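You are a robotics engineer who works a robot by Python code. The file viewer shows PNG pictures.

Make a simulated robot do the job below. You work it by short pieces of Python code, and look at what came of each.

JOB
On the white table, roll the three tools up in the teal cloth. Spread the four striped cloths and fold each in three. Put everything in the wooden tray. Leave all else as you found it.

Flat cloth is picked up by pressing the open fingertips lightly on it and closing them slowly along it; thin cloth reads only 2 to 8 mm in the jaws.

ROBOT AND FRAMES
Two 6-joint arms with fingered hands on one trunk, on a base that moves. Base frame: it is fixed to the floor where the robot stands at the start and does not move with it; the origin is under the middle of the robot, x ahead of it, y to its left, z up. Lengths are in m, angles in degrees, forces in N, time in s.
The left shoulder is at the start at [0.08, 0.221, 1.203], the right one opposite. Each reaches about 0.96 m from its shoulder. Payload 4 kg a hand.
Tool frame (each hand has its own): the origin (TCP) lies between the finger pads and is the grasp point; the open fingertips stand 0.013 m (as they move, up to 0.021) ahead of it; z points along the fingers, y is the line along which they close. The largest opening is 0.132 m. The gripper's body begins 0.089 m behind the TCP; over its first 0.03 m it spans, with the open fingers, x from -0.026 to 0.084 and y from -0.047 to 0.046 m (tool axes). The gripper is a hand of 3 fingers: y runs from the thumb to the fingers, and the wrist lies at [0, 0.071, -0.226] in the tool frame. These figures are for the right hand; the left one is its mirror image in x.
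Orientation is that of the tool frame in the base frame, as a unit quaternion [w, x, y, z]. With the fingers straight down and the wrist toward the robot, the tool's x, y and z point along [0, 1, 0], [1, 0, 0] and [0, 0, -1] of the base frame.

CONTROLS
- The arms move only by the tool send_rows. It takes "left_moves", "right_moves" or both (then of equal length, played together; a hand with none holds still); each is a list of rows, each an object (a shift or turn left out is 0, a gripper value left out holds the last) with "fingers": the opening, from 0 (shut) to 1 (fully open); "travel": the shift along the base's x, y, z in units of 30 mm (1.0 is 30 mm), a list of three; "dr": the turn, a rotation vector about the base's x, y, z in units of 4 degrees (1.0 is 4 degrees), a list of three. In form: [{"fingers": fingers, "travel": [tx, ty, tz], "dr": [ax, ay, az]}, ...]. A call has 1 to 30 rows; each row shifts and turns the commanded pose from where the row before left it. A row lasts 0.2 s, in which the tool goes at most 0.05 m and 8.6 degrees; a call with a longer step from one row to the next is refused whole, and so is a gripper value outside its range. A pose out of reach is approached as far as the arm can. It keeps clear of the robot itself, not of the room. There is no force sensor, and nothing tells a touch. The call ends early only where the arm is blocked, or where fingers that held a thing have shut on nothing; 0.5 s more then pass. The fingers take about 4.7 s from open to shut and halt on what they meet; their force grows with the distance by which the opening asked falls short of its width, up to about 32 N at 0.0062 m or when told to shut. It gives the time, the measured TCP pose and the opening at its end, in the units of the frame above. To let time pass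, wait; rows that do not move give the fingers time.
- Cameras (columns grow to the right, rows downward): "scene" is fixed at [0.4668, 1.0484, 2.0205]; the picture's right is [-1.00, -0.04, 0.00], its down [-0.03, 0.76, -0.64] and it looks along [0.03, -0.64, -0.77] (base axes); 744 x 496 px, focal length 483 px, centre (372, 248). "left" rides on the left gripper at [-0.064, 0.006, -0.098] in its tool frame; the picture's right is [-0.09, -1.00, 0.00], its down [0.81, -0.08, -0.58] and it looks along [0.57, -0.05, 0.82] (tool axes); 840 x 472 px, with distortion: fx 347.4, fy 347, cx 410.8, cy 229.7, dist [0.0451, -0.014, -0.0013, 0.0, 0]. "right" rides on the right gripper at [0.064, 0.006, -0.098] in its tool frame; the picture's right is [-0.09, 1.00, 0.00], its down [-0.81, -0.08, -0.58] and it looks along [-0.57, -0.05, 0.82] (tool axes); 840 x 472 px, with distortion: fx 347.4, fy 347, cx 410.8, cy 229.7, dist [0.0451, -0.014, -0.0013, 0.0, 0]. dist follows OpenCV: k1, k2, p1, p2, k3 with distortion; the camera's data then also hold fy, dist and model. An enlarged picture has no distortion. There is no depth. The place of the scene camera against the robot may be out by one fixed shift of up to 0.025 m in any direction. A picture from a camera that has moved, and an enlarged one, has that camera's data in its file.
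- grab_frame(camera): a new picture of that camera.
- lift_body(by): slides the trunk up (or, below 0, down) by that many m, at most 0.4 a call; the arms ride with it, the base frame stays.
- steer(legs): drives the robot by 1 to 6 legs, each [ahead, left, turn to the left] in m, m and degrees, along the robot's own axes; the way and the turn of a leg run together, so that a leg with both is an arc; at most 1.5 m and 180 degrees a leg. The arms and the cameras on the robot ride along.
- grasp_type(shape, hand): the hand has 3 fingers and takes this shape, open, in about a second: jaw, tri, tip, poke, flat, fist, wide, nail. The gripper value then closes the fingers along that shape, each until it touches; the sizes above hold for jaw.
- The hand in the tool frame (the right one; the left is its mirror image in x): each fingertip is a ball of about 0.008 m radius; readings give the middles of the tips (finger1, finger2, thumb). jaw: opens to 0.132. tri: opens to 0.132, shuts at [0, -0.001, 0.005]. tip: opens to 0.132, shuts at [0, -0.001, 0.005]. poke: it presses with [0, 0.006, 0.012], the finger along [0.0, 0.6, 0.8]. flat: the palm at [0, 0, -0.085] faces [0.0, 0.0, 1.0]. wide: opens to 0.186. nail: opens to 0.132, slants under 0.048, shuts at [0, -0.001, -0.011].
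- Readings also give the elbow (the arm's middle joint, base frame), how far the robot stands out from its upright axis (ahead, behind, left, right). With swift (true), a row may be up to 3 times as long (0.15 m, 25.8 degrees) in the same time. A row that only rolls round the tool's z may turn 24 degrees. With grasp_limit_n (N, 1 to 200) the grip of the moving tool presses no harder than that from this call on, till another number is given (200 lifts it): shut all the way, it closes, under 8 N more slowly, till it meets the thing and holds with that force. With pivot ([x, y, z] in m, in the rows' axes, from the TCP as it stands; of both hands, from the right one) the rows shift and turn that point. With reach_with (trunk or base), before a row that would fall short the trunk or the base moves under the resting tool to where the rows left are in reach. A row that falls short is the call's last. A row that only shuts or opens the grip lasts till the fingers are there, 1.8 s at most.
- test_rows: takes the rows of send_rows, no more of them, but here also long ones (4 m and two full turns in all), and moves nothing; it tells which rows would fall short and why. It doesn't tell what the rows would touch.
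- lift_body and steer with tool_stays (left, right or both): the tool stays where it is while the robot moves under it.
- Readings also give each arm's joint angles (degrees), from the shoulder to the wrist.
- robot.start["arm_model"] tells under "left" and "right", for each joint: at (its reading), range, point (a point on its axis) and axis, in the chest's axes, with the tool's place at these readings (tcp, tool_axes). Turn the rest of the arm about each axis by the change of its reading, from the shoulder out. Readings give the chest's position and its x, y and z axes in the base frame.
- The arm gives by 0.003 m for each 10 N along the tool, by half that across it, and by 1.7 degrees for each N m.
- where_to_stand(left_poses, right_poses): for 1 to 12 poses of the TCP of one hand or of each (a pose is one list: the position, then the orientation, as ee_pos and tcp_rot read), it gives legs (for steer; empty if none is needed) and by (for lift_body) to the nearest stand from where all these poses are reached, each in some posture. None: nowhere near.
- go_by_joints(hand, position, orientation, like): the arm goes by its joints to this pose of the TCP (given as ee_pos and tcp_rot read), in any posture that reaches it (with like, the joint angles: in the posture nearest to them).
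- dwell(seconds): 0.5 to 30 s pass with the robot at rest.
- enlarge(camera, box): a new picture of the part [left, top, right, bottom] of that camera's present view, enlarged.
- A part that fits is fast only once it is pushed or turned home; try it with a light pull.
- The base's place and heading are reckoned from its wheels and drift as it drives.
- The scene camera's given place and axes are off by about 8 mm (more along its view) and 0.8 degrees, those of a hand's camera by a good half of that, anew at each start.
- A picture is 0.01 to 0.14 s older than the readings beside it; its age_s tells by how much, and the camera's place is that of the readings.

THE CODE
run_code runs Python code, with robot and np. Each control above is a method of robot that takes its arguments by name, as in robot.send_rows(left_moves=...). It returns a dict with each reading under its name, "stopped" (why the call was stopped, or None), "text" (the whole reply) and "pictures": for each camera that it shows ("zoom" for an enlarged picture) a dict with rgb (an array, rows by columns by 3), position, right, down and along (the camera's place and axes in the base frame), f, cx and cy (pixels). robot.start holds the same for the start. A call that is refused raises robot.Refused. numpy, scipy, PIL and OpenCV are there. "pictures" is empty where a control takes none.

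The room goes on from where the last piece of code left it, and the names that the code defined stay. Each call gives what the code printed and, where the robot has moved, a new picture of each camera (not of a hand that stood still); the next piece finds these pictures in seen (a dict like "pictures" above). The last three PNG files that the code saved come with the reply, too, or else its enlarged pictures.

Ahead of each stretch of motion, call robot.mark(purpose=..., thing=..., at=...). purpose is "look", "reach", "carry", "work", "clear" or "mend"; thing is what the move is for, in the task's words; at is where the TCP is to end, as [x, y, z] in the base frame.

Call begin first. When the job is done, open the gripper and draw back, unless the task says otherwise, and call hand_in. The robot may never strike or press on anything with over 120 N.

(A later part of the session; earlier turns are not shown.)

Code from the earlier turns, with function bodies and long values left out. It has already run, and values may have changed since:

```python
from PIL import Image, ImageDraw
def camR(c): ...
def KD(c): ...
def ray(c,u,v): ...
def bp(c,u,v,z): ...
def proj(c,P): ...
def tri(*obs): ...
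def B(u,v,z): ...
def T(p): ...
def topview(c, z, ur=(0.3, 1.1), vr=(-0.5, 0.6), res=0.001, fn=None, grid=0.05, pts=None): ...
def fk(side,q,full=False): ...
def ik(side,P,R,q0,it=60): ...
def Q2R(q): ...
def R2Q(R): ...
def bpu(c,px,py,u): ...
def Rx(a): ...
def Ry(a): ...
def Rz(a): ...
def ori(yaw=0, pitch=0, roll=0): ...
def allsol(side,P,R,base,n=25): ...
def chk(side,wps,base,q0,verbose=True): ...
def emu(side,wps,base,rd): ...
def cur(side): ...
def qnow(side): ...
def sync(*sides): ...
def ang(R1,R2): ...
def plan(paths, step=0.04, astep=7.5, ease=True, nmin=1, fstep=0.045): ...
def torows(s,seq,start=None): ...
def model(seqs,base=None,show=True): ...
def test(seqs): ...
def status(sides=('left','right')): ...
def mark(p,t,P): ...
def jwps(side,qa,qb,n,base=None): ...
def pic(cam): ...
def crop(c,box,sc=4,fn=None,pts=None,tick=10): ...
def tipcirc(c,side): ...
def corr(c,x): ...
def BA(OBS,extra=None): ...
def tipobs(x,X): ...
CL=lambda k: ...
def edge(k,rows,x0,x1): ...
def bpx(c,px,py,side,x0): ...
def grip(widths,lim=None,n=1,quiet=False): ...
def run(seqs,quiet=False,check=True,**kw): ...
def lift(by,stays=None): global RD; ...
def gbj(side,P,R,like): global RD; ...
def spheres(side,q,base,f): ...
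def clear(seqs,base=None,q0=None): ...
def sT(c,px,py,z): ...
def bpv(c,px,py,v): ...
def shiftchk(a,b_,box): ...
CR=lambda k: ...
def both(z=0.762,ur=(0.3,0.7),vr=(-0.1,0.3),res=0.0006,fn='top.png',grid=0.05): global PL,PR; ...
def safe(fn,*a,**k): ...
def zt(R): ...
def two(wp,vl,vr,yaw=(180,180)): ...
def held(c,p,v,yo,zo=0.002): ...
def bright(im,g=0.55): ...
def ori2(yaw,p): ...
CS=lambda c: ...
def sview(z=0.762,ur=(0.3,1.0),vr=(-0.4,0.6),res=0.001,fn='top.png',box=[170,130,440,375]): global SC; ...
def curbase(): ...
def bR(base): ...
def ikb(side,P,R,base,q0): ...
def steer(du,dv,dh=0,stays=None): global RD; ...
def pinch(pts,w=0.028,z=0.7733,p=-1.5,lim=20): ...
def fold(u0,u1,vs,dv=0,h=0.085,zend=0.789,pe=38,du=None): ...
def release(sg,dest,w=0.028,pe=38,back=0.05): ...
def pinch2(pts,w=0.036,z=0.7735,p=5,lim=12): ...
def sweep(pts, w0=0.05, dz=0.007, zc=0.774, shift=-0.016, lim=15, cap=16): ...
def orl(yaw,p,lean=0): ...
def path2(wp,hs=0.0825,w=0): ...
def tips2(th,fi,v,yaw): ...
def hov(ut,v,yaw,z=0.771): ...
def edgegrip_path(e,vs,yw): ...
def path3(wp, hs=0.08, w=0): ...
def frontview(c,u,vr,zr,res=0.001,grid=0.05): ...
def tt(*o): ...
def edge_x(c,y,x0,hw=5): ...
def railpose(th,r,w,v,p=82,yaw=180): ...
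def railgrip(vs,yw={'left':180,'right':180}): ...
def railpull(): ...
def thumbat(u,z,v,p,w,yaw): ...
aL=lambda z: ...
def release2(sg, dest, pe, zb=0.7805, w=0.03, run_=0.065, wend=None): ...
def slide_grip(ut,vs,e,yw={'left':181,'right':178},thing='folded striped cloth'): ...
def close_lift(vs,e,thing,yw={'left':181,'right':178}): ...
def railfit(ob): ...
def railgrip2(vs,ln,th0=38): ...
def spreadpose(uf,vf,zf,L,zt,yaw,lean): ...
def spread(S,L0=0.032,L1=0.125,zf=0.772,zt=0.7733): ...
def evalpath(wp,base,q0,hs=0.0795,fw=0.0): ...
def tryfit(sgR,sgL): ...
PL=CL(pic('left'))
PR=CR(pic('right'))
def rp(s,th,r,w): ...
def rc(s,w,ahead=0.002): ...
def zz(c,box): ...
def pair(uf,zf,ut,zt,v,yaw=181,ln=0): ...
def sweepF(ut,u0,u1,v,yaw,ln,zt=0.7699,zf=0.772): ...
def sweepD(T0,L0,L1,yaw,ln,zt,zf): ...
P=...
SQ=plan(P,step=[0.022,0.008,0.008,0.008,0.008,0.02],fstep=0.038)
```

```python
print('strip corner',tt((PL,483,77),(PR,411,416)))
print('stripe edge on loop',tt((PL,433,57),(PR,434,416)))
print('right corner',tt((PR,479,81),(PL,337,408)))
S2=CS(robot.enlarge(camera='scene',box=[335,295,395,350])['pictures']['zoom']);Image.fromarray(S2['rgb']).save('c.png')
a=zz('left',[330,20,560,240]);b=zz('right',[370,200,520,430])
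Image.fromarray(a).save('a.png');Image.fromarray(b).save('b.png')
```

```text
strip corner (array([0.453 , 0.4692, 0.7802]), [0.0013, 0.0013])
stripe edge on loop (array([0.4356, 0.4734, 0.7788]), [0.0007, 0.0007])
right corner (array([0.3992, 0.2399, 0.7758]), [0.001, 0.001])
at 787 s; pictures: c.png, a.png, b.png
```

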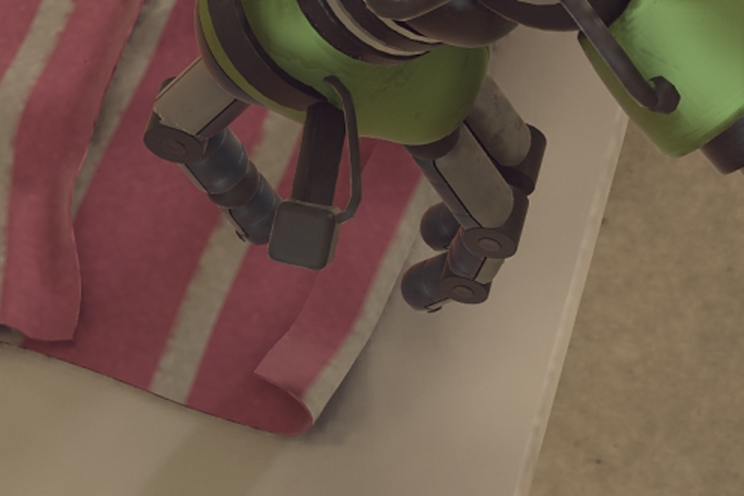

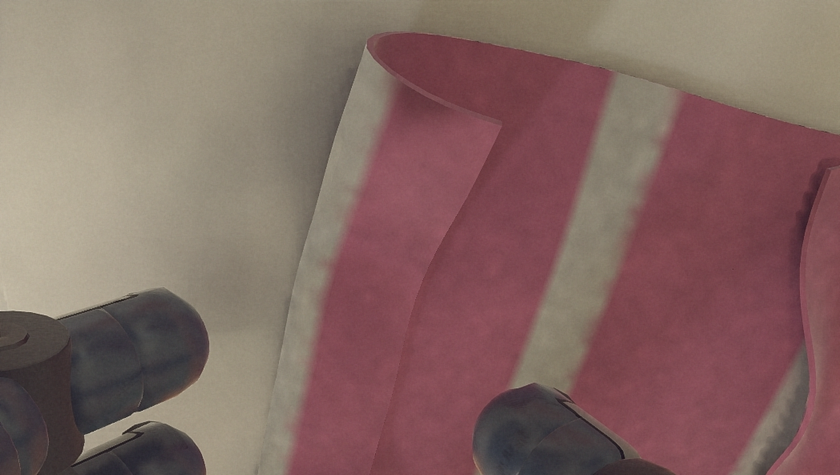

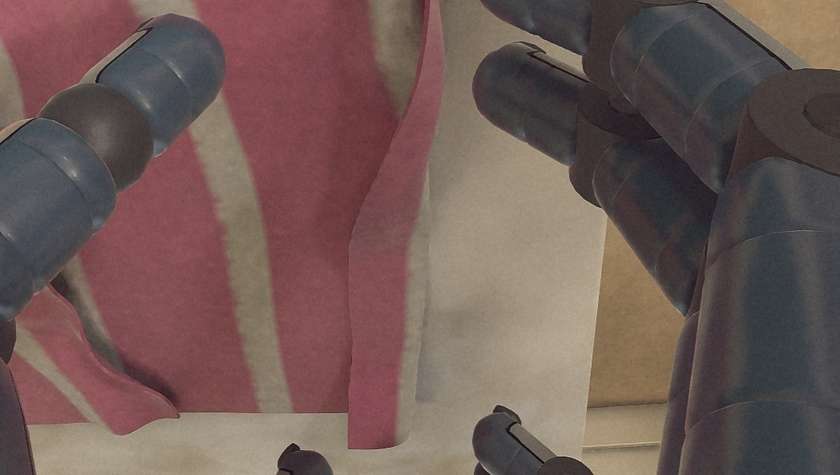

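```python
mark('reach','pink striped cloth, near hem',(0.411,0.286,0.7745))
oL=ori(181,-1);oR=ori(178,-1.5)
P={'left':[((0.428,0.433,0.79),oL,0.045),((0.428,0.433,0.7762),oL,0.045)],'right':[((0.411,0.285,0.789),oR,0.03),((0.411,0.285,0.7738),oR,0.029)]}
SQ=plan(P,step=[0.012,0.006],fstep=0.04);clear(SQ);safe(run,SQ)
safe(grip,{'left':0,'right':0},7.5)
a=zz('left',[320,60,540,300]);b=zz('right',[330,80,510,320])
Image.fromarray(np.vstack([a,b])).save('a.png')
sview(z=0.766,ur=(0.3,0.9),vr=(0.1,0.6),res=0.0008,fn='top2.png',box=[180,200,420,380])
```

```text
clear {'table': (0.049, 'r.kt@6'), 'arms': (0.025, 'wrist-wrist@2')}
left 7 rows; model err 0.0001 margin 16 (j7) max dq 1 end [ -27   -9    0  121  -18  -77 -154]
right 7 rows; model err 0.0001 margin 21 (j7) max dq 1 end [ -31  -10    0  121  -20  -77 -147]
t 789.3 chest z 1.2965
left at [0.4271 0.4336 0.7768] d(mm) [-0.9  0.6  0.6] dang 0.5 w 0.0456 q [ -28  -10    0  121  -19  -76 -154] tips [[-0.0128, 0.0298, 0.0047], [0.0116, 0.0298, 0.0049], [0.0, -0.0321, 0.0037]]
right at [0.4102 0.2852 0.7765] d(mm) [-0.8  0.2  2.7] dang 0.4 w 0.0272 q [ -32  -11    0  121  -20  -76 -147] tips [[0.0125, 0.022, 0.0059], [-0.0121, 0.0231, 0.0049], [0.0007, -0.0223, 0.0036]]
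left 1 rows; model err 0.0000 margin 18 (j7) max dq 1 end [ -27   -9    0  121  -18  -77 -154]
right 1 rows; model err 0.0001 margin 25 (j7) max dq 1 end [ -31  -10    0  121  -20  -77 -147]
t 792.2 chest z 1.2965
left at [0.427  0.4333 0.7775] d(mm) [-1.   0.3  1.3] dang 0.6 w 0.0 q [ -28  -10    0  121  -19  -76 -154] tips [[-0.012, 0.0036, 0.0067], [0.0122, 0.0053, 0.006], [-0.0005, -0.0067, 0.0049]]
right at [0.4102 0.2857 0.7765] d(mm) [-0.8  0.7  2.7] dang 0.4 w 0.0 q [ -32  -11    0  121  -20  -76 -147] tips [[0.0119, 0.0034, 0.0069], [-0.0119, 0.0049, 0.0063], [-0.0002, -0.0073, 0.0045]]
at 792 s; pictures: scene, right, left, a.png, top2.png
```

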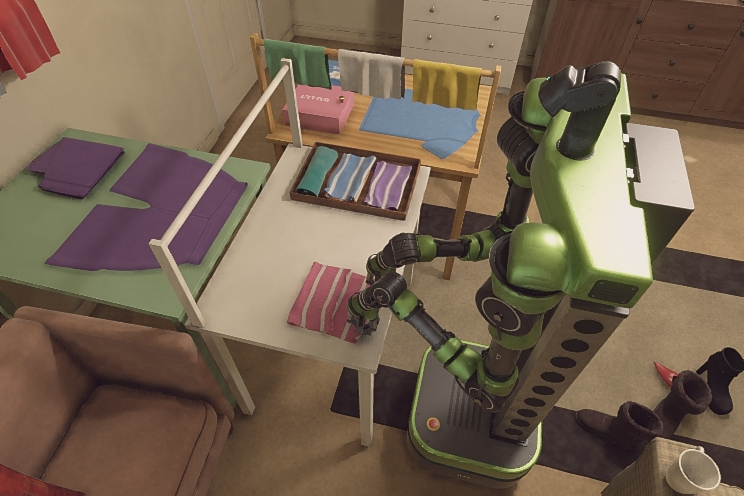

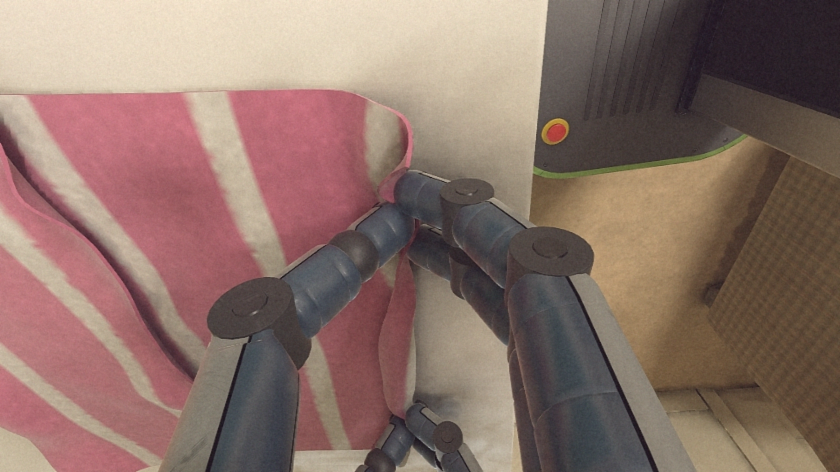

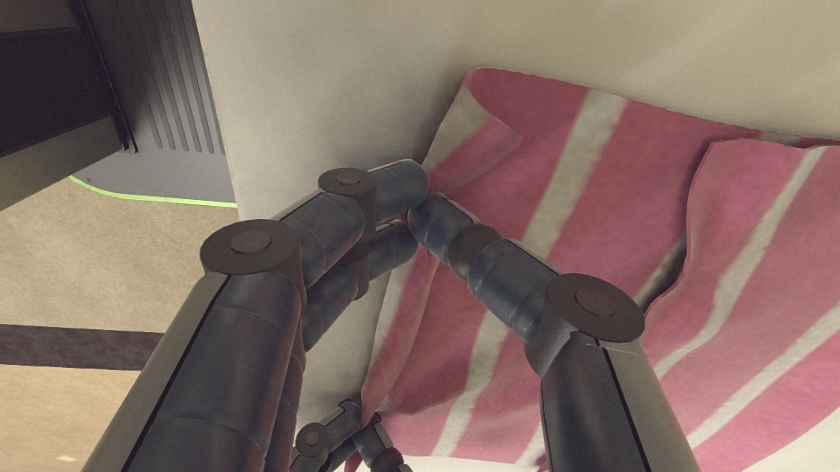

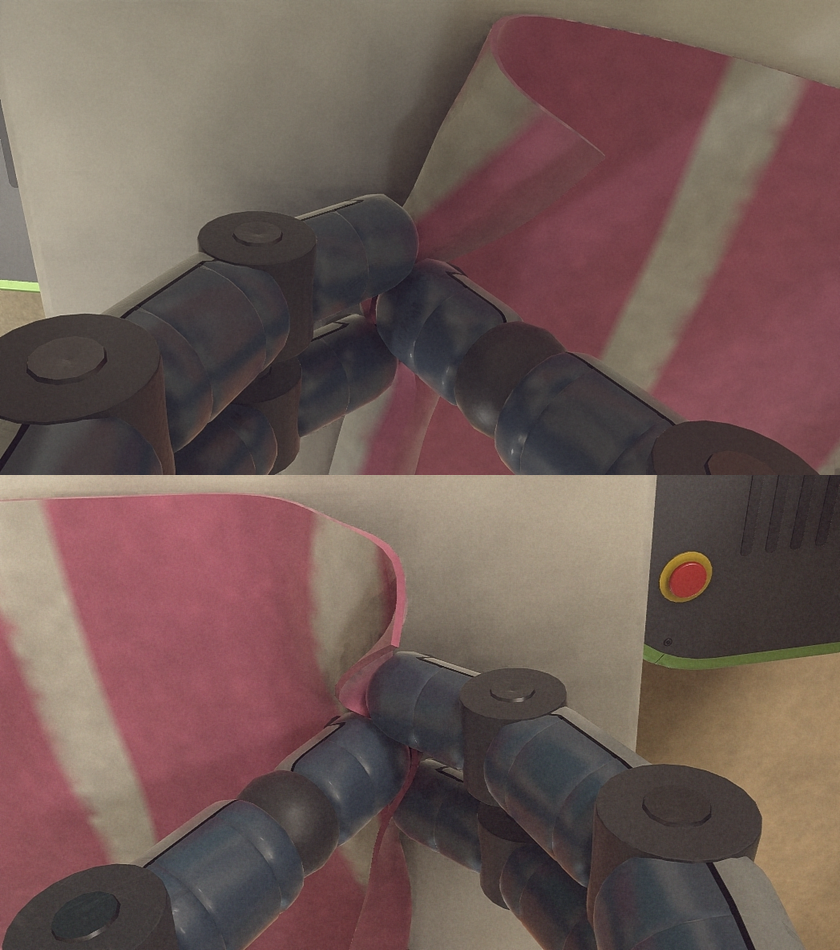

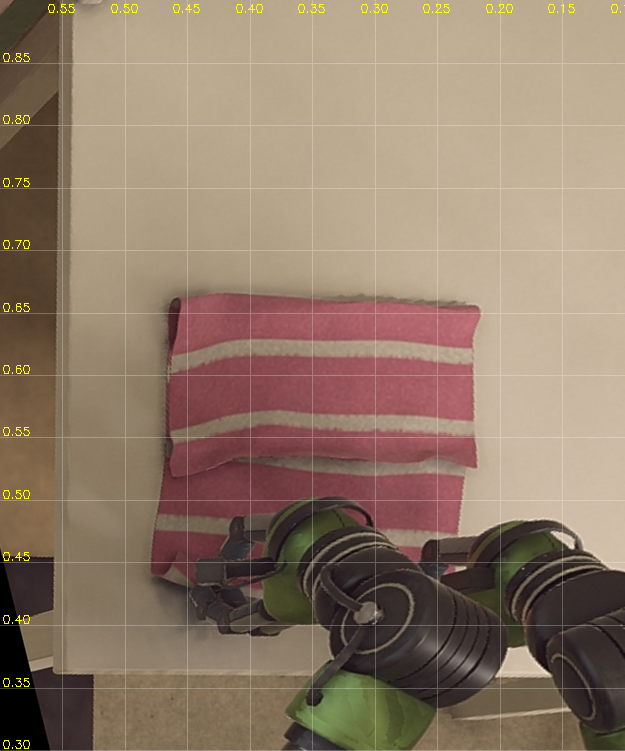

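```python
a=zz('right',[360,375,470,472]);b=zz('left',[365,170,465,270])
Image.fromarray(np.vstack([a,b])).save('a.png')
```

```text
at 792 s; pictures: a.png
```

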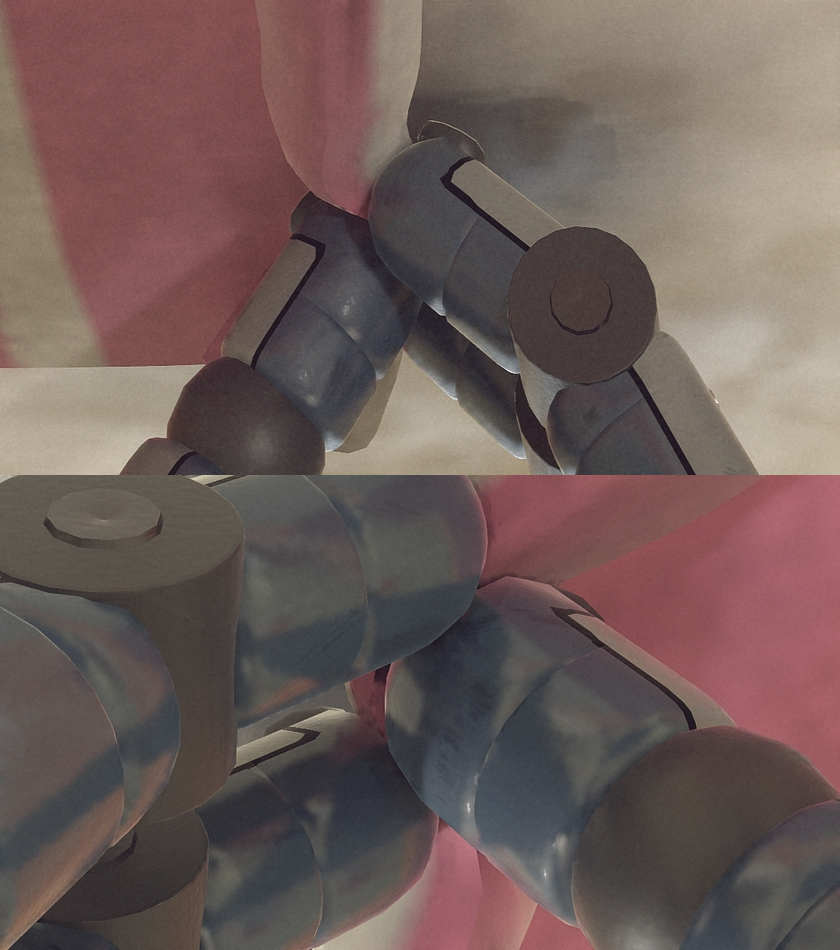

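```python
print([ (j['range']) for j in (robot.start['arm_model']['left']['joints'] if 'joints' in robot.start['arm_model']['left'] else [])])
mark('mend','pink striped cloth, near hem (left grip too weak)',(0.45,0.45,0.80))
def thpose(u,z,v,p,w,yaw=181): return thumbat(u,z,v,p,w,yaw)
P={'left':[((0.427,0.433,0.786),ori(181,-3),0.012),((0.436,0.44,0.80),ori(181,-10),0.03),thpose(0.472,0.789,0.452,-18,0.036)]}
SQ=plan(P,step=[0.006,0.009,0.012],fstep=0.043,astep=5);clear(SQ);safe(run,SQ)
both(z=0.763,ur=(0.35,0.62),vr=(0.15,0.55),res=0.0006)
```

```text
[]
clear {'arms': (0.026, 'wrist-wrist@0')}
left 8 rows; model err 0.0000 margin 8 (j7) max dq 4 end [ -18    4    0  113   -8  -96 -164]
t 794.4 chest z 1.2965
left at [0.4469 0.4518 0.8028] d(mm) [-1.3 -0.2  1.3] dang 0.2 w 0.0351 q [ -19    3    0  113   -9  -96 -163] tips [[-0.0124, 0.0261, 0.0043], [0.0125, 0.0261, 0.0054], [-0.0003, -0.0266, 0.0041]]
at 794 s; pictures: scene, left, top.png
```

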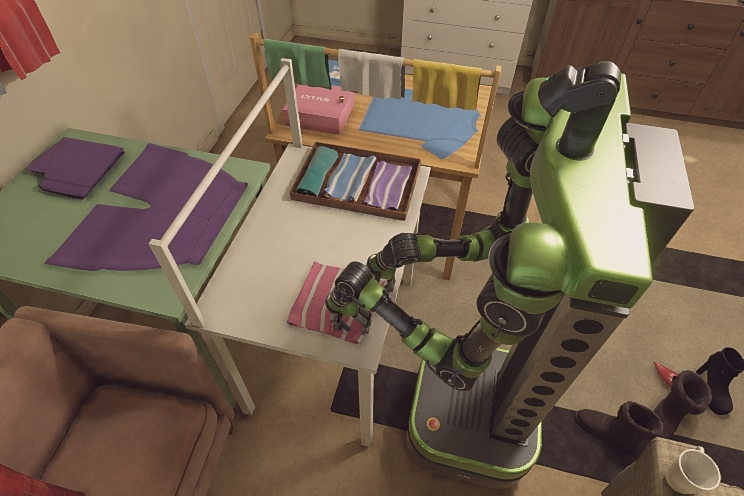

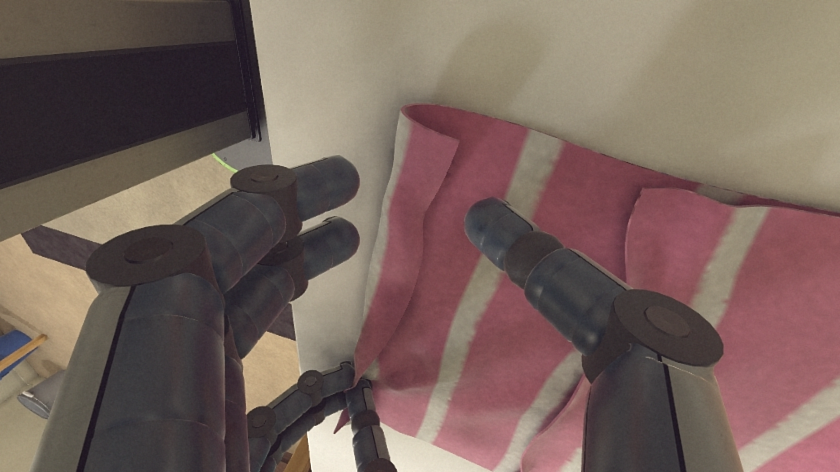

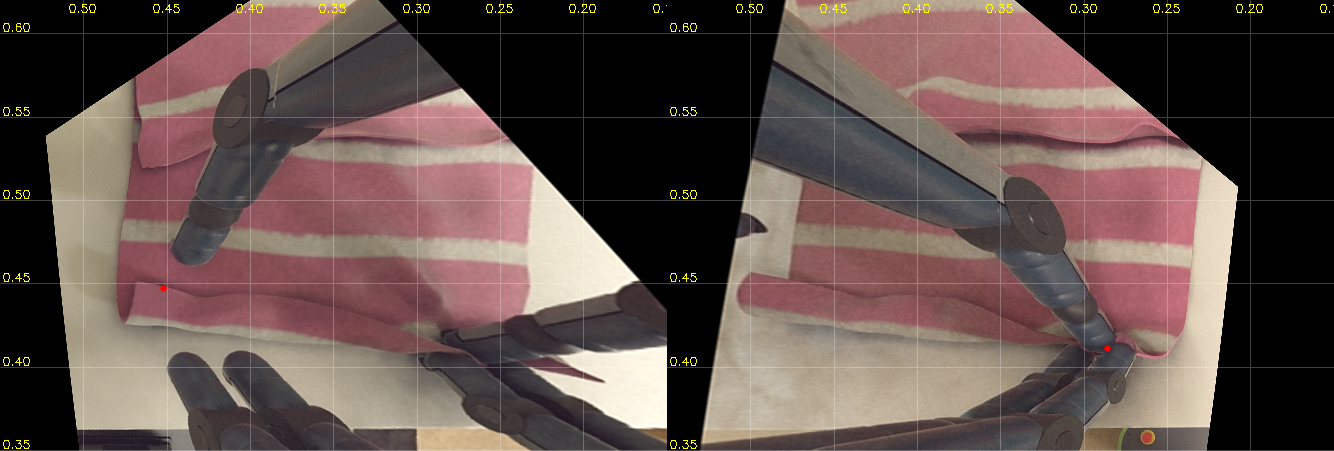

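```python
b=robot.enlarge(camera='right',box=[340,330,440,472])['pictures']['zoom'];Image.fromarray(b['rgb']).save('b.png')
Image.fromarray(PR['rgb']).save('a.png')
am=robot.start['arm_model']['left'];print(type(am), am.keys() if isinstance(am,dict) else len(am))
P={'left':[thpose(0.468,0.7716,0.454,-24,0.036),thpose(0.452,0.7712,0.454,-26,0.036),thpose(0.437,0.7712,0.454,-24,0.034),thpose(0.436,0.7722,0.454,-8,0.016)]}
SQ=plan(P,step=[0.007,0.006,0.006,0.006],fstep=0.04,astep=5);clear(SQ);model(SQ)
```

```text
<class 'dict'> dict_keys(['at', 'range', 'point', 'axis', 'slides', 'tcp', 'tool_axes'])
clear {'table': (0.041, 'l.kt@5'), 'arms': (0.051, 'wrist-wrist@11')}
left 12 rows; model err 0.0001 margin 8 (j7) max dq 5 end [ -22   -7    0  121  -13  -84 -160]
at 794 s; pictures: b.png, a.png
```

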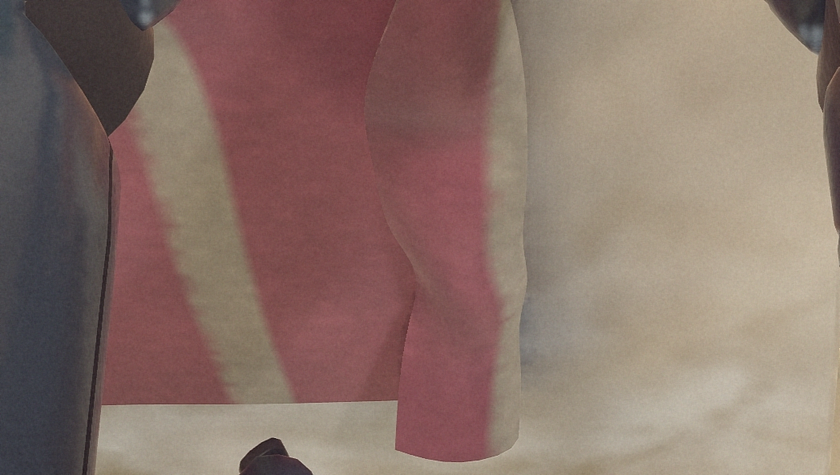

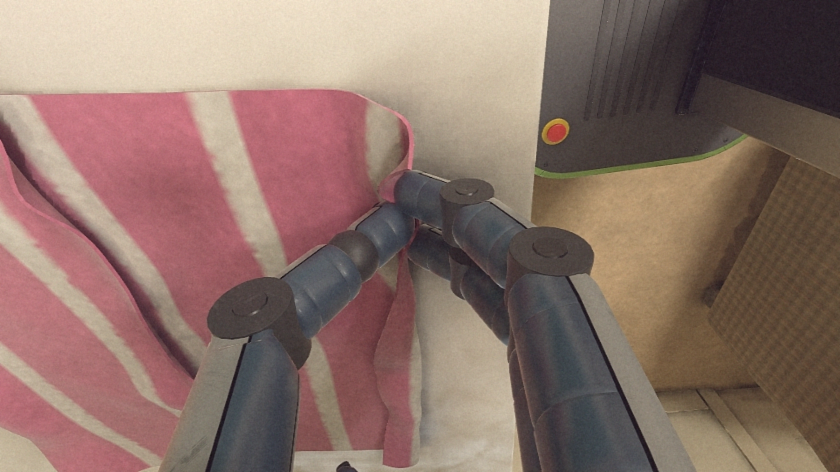

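```python
print(tt((PL,460,141),(PR,384,464)))
# edge polylines in both cameras, matched through the epipolar constraint
EL=np.array([(460,141),(452,160),(440,183),(428,207),(422,228),(422,250),(420,272),(413,298),(400,325),(385,347)],float)
ER=np.array([(384,464),(385,445),(388,420),(383,402),(376,385),(374,362),(379,338),(388,312),(398,285)],float)
def dens(E): t=np.r_[0,np.cumsum(np.linalg.norm(np.diff(E,axis=0),axis=1))];s=np.linspace(0,t[-1],120);return np.c_[np.interp(s,t,E[:,0]),np.interp(s,t,E[:,1])]
DR=dens(ER)
for x,y in EL:
    r=[tt((PL,x,y),(PR,a,b)) for a,b in DR];r=[q for q in r if 0.76<q[0][2]<0.79];i=np.argmin([q[1][0] for q in r]);print(r[i])
```

```text
(array([0.452 , 0.4725, 0.7739]), [0.0014, 0.0014])
(array([0.4512, 0.4699, 0.7668]), [0.0012, 0.0012])
(array([0.4499, 0.4626, 0.769 ]), [0.0012, 0.0012])
(array([0.4479, 0.454 , 0.7737]), [0.0008, 0.0008])
(array([0.4432, 0.4348, 0.762 ]), [0.0, 0.0])
(array([0.4423, 0.4245, 0.7647]), [0.0001, 0.0001])
(array([0.4435, 0.4097, 0.762 ]), [0.0, 0.0])
(array([0.4436, 0.394 , 0.7603]), [0.0004, 0.0004])
(array([0.4419, 0.3775, 0.7637]), [0.0012, 0.0012])
(array([0.4388, 0.3647, 0.7735]), [0.0013, 0.0013])
(array([0.435 , 0.3531, 0.7816]), [0.0002, 0.0002])
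at 794 s; pictures: none, as the robot has not moved
```

```python
mark('reach','pink striped cloth, near hem',(0.42,0.456,0.785))
P={'left':[thpose(0.469,0.7708,0.456,-25,0.036),thpose(0.453,0.7705,0.456,-26,0.036),thpose(0.437,0.7705,0.456,-26,0.036)]}
SQ=plan(P,step=[0.008,0.005,0.005],fstep=0.04,astep=5);clear(SQ);safe(run,SQ)
a=zz('left',[320,80,560,300]);b=zz('right',[330,360,460,472])
Image.fromarray(np.vstack([a,b])).save('a.png')
```

```text
clear {'table': (0.04, 'l.kt@9'), 'arms': (0.081, 'wrist-wrist@9')}
left 10 rows; model err 0.0000 margin 7 (j7) max dq 3 end [ -18    3    0  111   -6 -101 -164]
t 796.9 chest z 1.2965
left at [0.4138 0.4558 0.7871] d(mm) [-1.3 -0.2  0.9] dang 0.3 w 0.0351 q [ -18    2    0  112   -6 -100 -163] tips [[-0.0124, 0.0261, 0.0043], [0.0125, 0.0261, 0.0054], [-0.0003, -0.0266, 0.0041]]
at 797 s; pictures: scene, left, a.png
```

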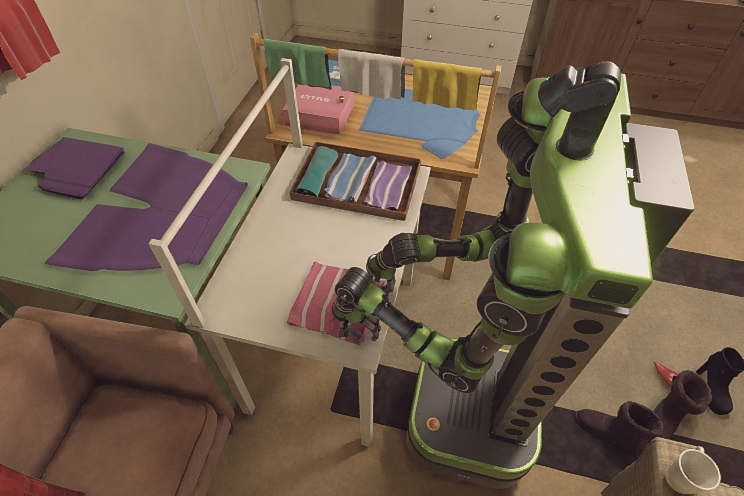

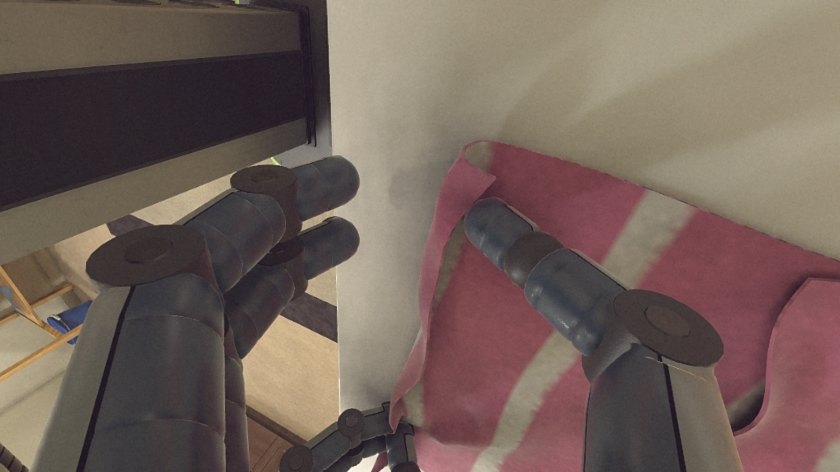

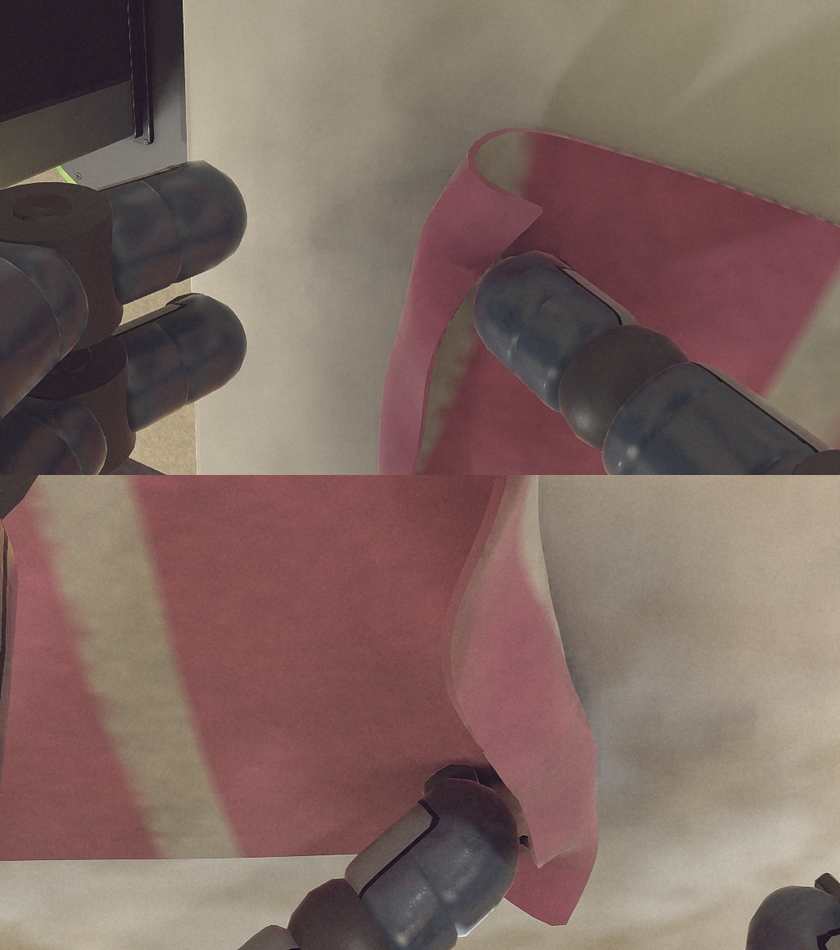

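```python
P={'left':[thpose(0.428,0.778,0.452,-25,0.036),thpose(0.416,0.780,0.448,-23,0.036),thpose(0.418,0.7712,0.446,-20,0.034)]}
SQ=plan(P,step=[0.005,0.005,0.004],fstep=0.04,astep=5);clear(SQ);safe(run,SQ)
a=zz('left',[320,80,560,300]);b=zz('right',[350,360,480,472])
Image.fromarray(np.vstack([a,b])).save('a.png')
```

```text
clear {'table': (0.042, 'l.kt@0'), 'arms': (0.052, 'wrist-wrist@8')}
left 9 rows; model err 0.0001 margin 9 (j7) max dq 2 end [ -22   -3    0  118   -9  -96 -160]
t 800.3 chest z 1.2965
left at [0.3942 0.446  0.785 ] d(mm) [-1.4  0.   0.8] dang 0.2 w 0.0345 q [ -22   -4    0  118   -9  -96 -160] tips [[-0.0124, 0.0244, 0.0042], [0.0117, 0.0259, 0.0046], [-0.0003, -0.0266, 0.0041]]
at 800 s; pictures: scene, left, a.png
```

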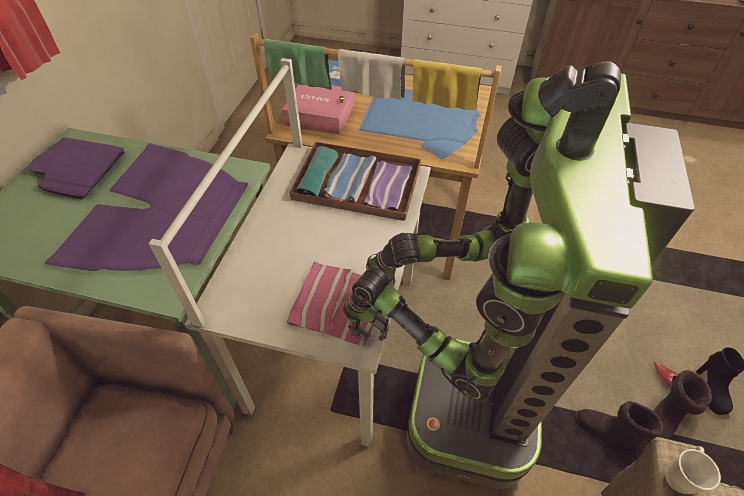

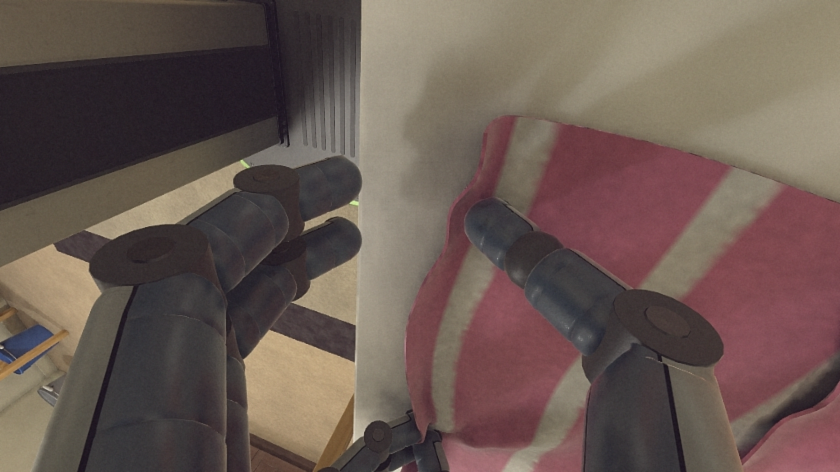

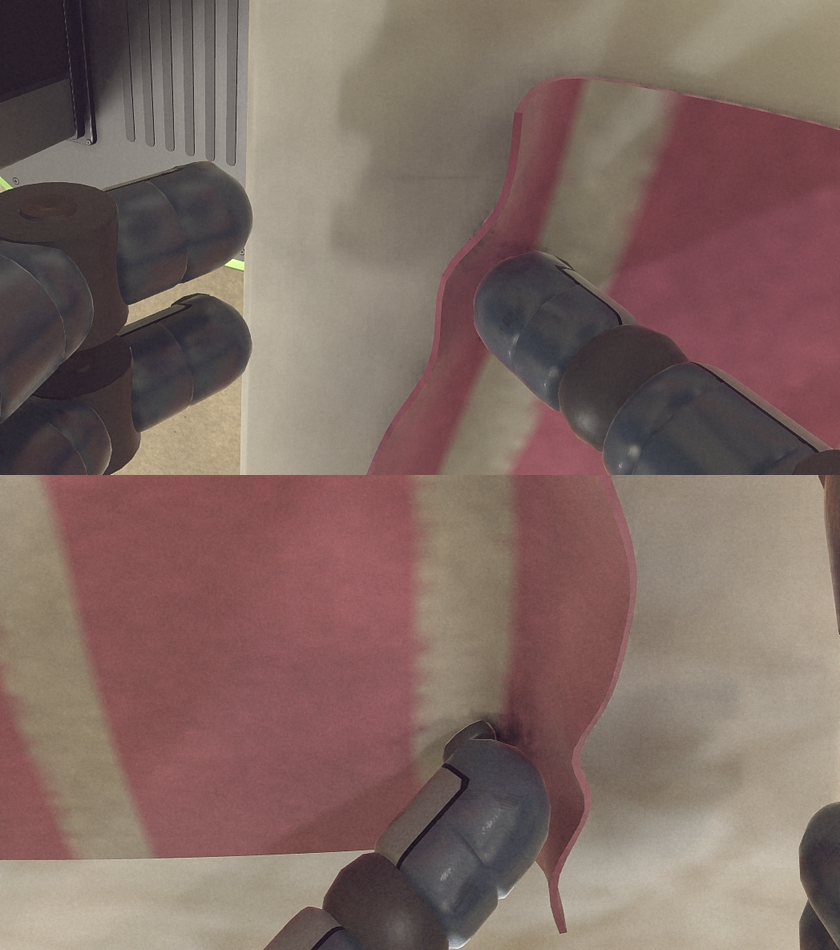

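```python
P={'left':[thpose(0.4225,0.7718,0.444,-10,0.032),thpose(0.424,0.7712,0.443,-1,0.026),thpose(0.424,0.7712,0.443,-1,0.006)]}
SQ=plan(P,step=[0.005,0.005,0.004],fstep=0.03,astep=5);clear(SQ);safe(run,SQ,quiet=True,grasp_limit_n=7.5)
safe(grip,{'left':0},7.5)
a=zz('left',[320,80,560,300]);b=zz('right',[350,360,480,472])
Image.fromarray(np.vstack([a,b])).save('a.png')
sview(z=0.766,ur=(0.3,0.9),vr=(0.1,0.6),res=0.0008,fn='top2.png',box=[180,200,420,380])
```

```text
clear {'table': (0.047, 'l.kt@0'), 'arms': (0.035, 'wrist-wrist@3')}
left 1 rows; model err 0.0001 margin 17 (j7) max dq 1 end [ -26  -12    0  123  -18  -77 -155]
t 803.9 chest z 1.2966
left at [0.4112 0.4435 0.7777] d(mm) [-1.3  0.5  1.8] dang 0.2 w 0.0 q [ -27  -13    0  123  -19  -76 -154] tips [[-0.0119, 0.0055, 0.0063], [0.0122, 0.0041, 0.007], [0.0, -0.0085, 0.0056]]
at 804 s; pictures: scene, left, a.png, top2.png
```

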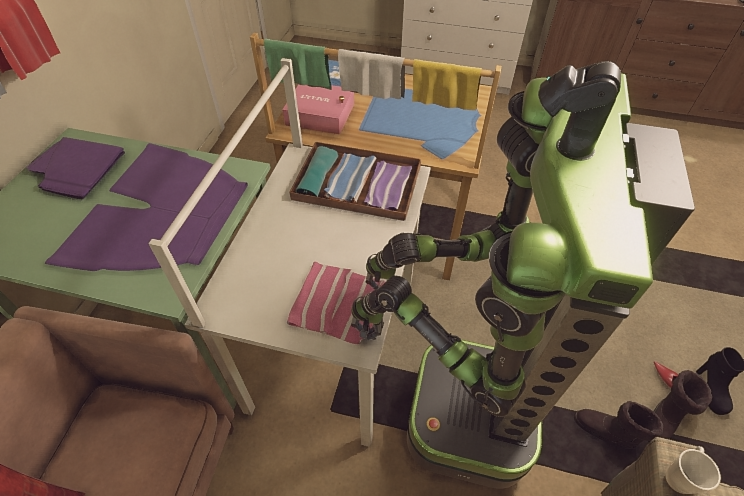

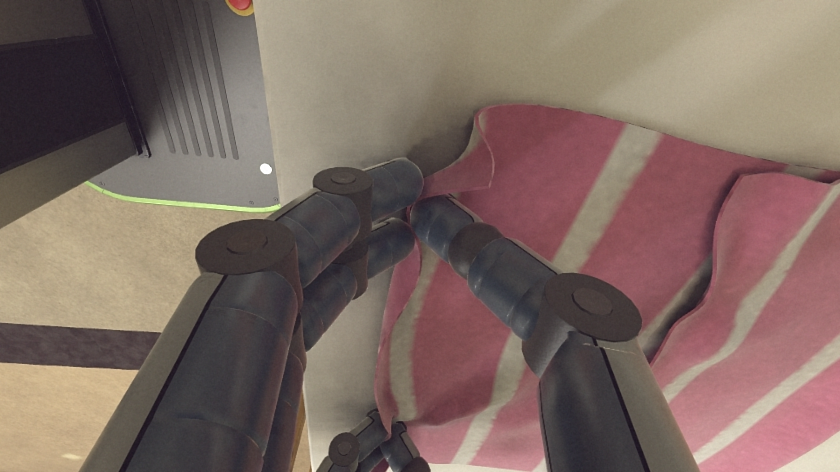

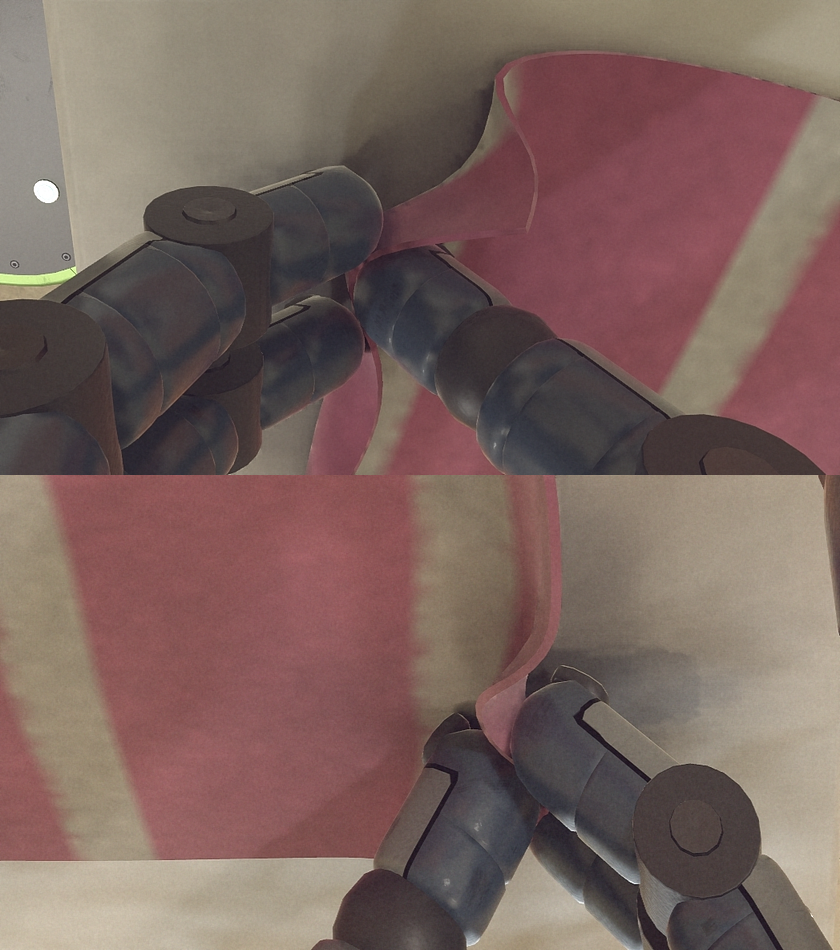

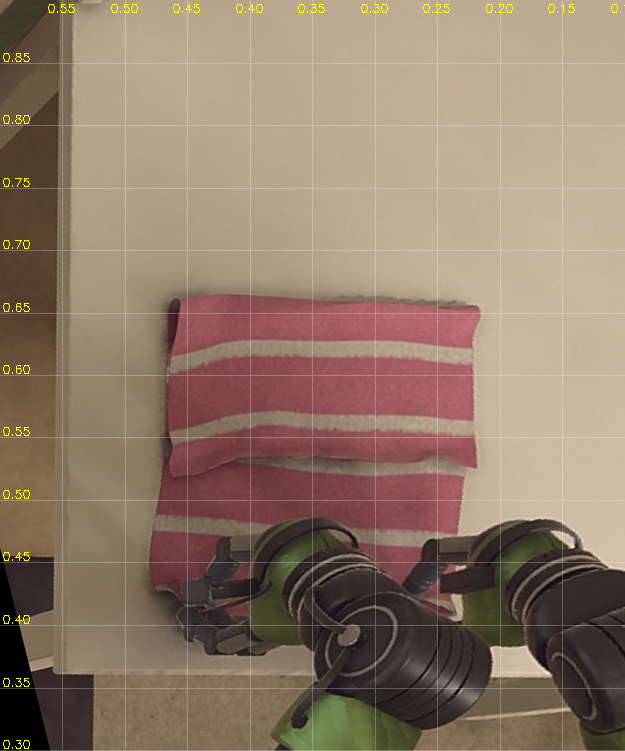

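```python
YAW={'left':181,'right':177}
mark('work','pink striped cloth, fold the near third',(0.626,0.271,0.791))
SQ=fold(0.412,0.621,{'left':0.443,'right':0.286},dv=-0.014,h=0.074,zend=0.791,pe=28,du={'left':(0.0,-0.005),'right':(-0.001,0.005)})
clear(SQ);model(SQ)
safe(run,{s:SQ[s][:4] for s in SQ},quiet=True)
```

```text
clear {'table': (0.041, 'r.kt@15'), 'arms': (0.032, 'wrist-wrist@2')}
left 16 rows; model err 0.0000 margin 6 (j7) max dq 10 end [ -14   35    0   64   -5  -88 -166]
right 16 rows; model err 0.0000 margin 9 (j7) max dq 10 end [ -14   37    0   60   -4  -86 -163]
at 805 s; pictures: scene, right, left
```

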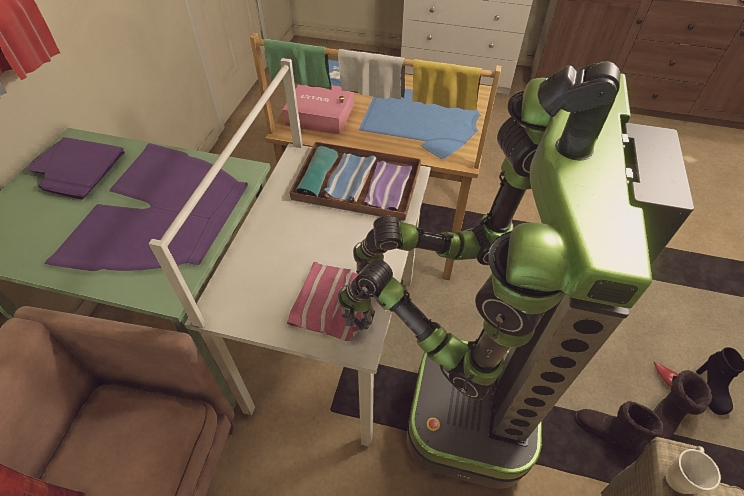

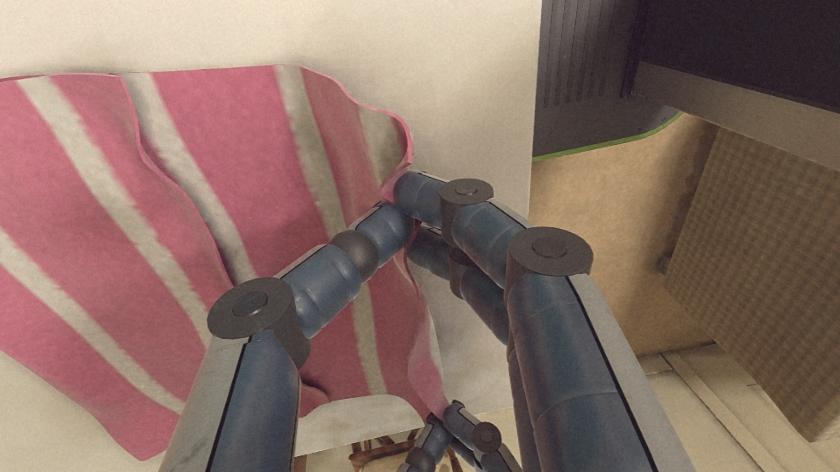

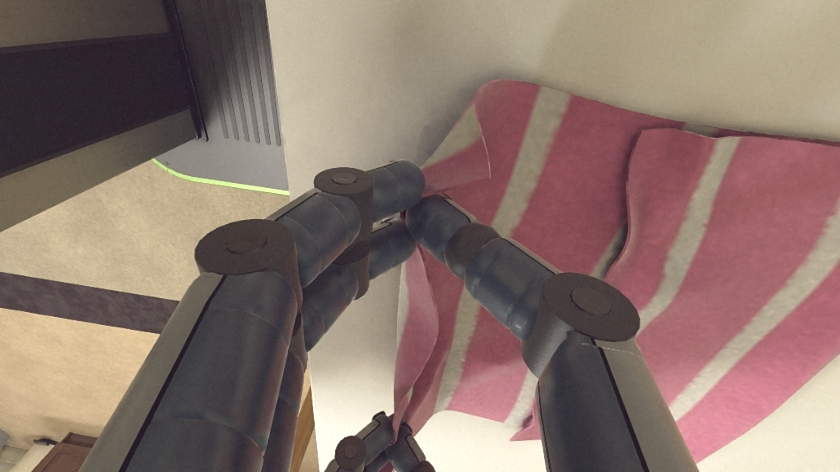

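```python
safe(run,{s:SQ[s][4:] for s in SQ})
sview(z=0.768,ur=(0.3,0.9),vr=(0.1,0.6),res=0.0008,fn='top2.png',box=[180,200,420,380])
both(z=0.768,ur=(0.45,0.75),vr=(0.15,0.55),res=0.0006)
```

```text
left 12 rows; model err 0.0000 margin 6 (j7) max dq 10 end [ -14   35    0   64   -5  -88 -166]
right 12 rows; model err 0.0000 margin 9 (j7) max dq 10 end [ -14   37    0   60   -4  -86 -163]
t 809.2 chest z 1.2965
left at [0.6147 0.4292 0.7919] d(mm) [-1.3  0.2  0.9] dang 0.3 w 0.0 q [ -14   34    0   65   -5  -88 -166] tips [[-0.0119, 0.0055, 0.0063], [0.0123, 0.005, 0.0064], [-0.0001, -0.0068, 0.0047]]
right at [0.6255 0.2729 0.7927] d(mm) [-0.5  0.9  1.7] dang 0.2 w 0.0 q [ -14   36    0   62   -4  -86 -163] tips [[0.0118, 0.0033, 0.007], [-0.0119, 0.0049, 0.0063], [-0.0002, -0.0073, 0.0045]]
at 809 s; pictures: scene, right, left, top2.png, top.png
```

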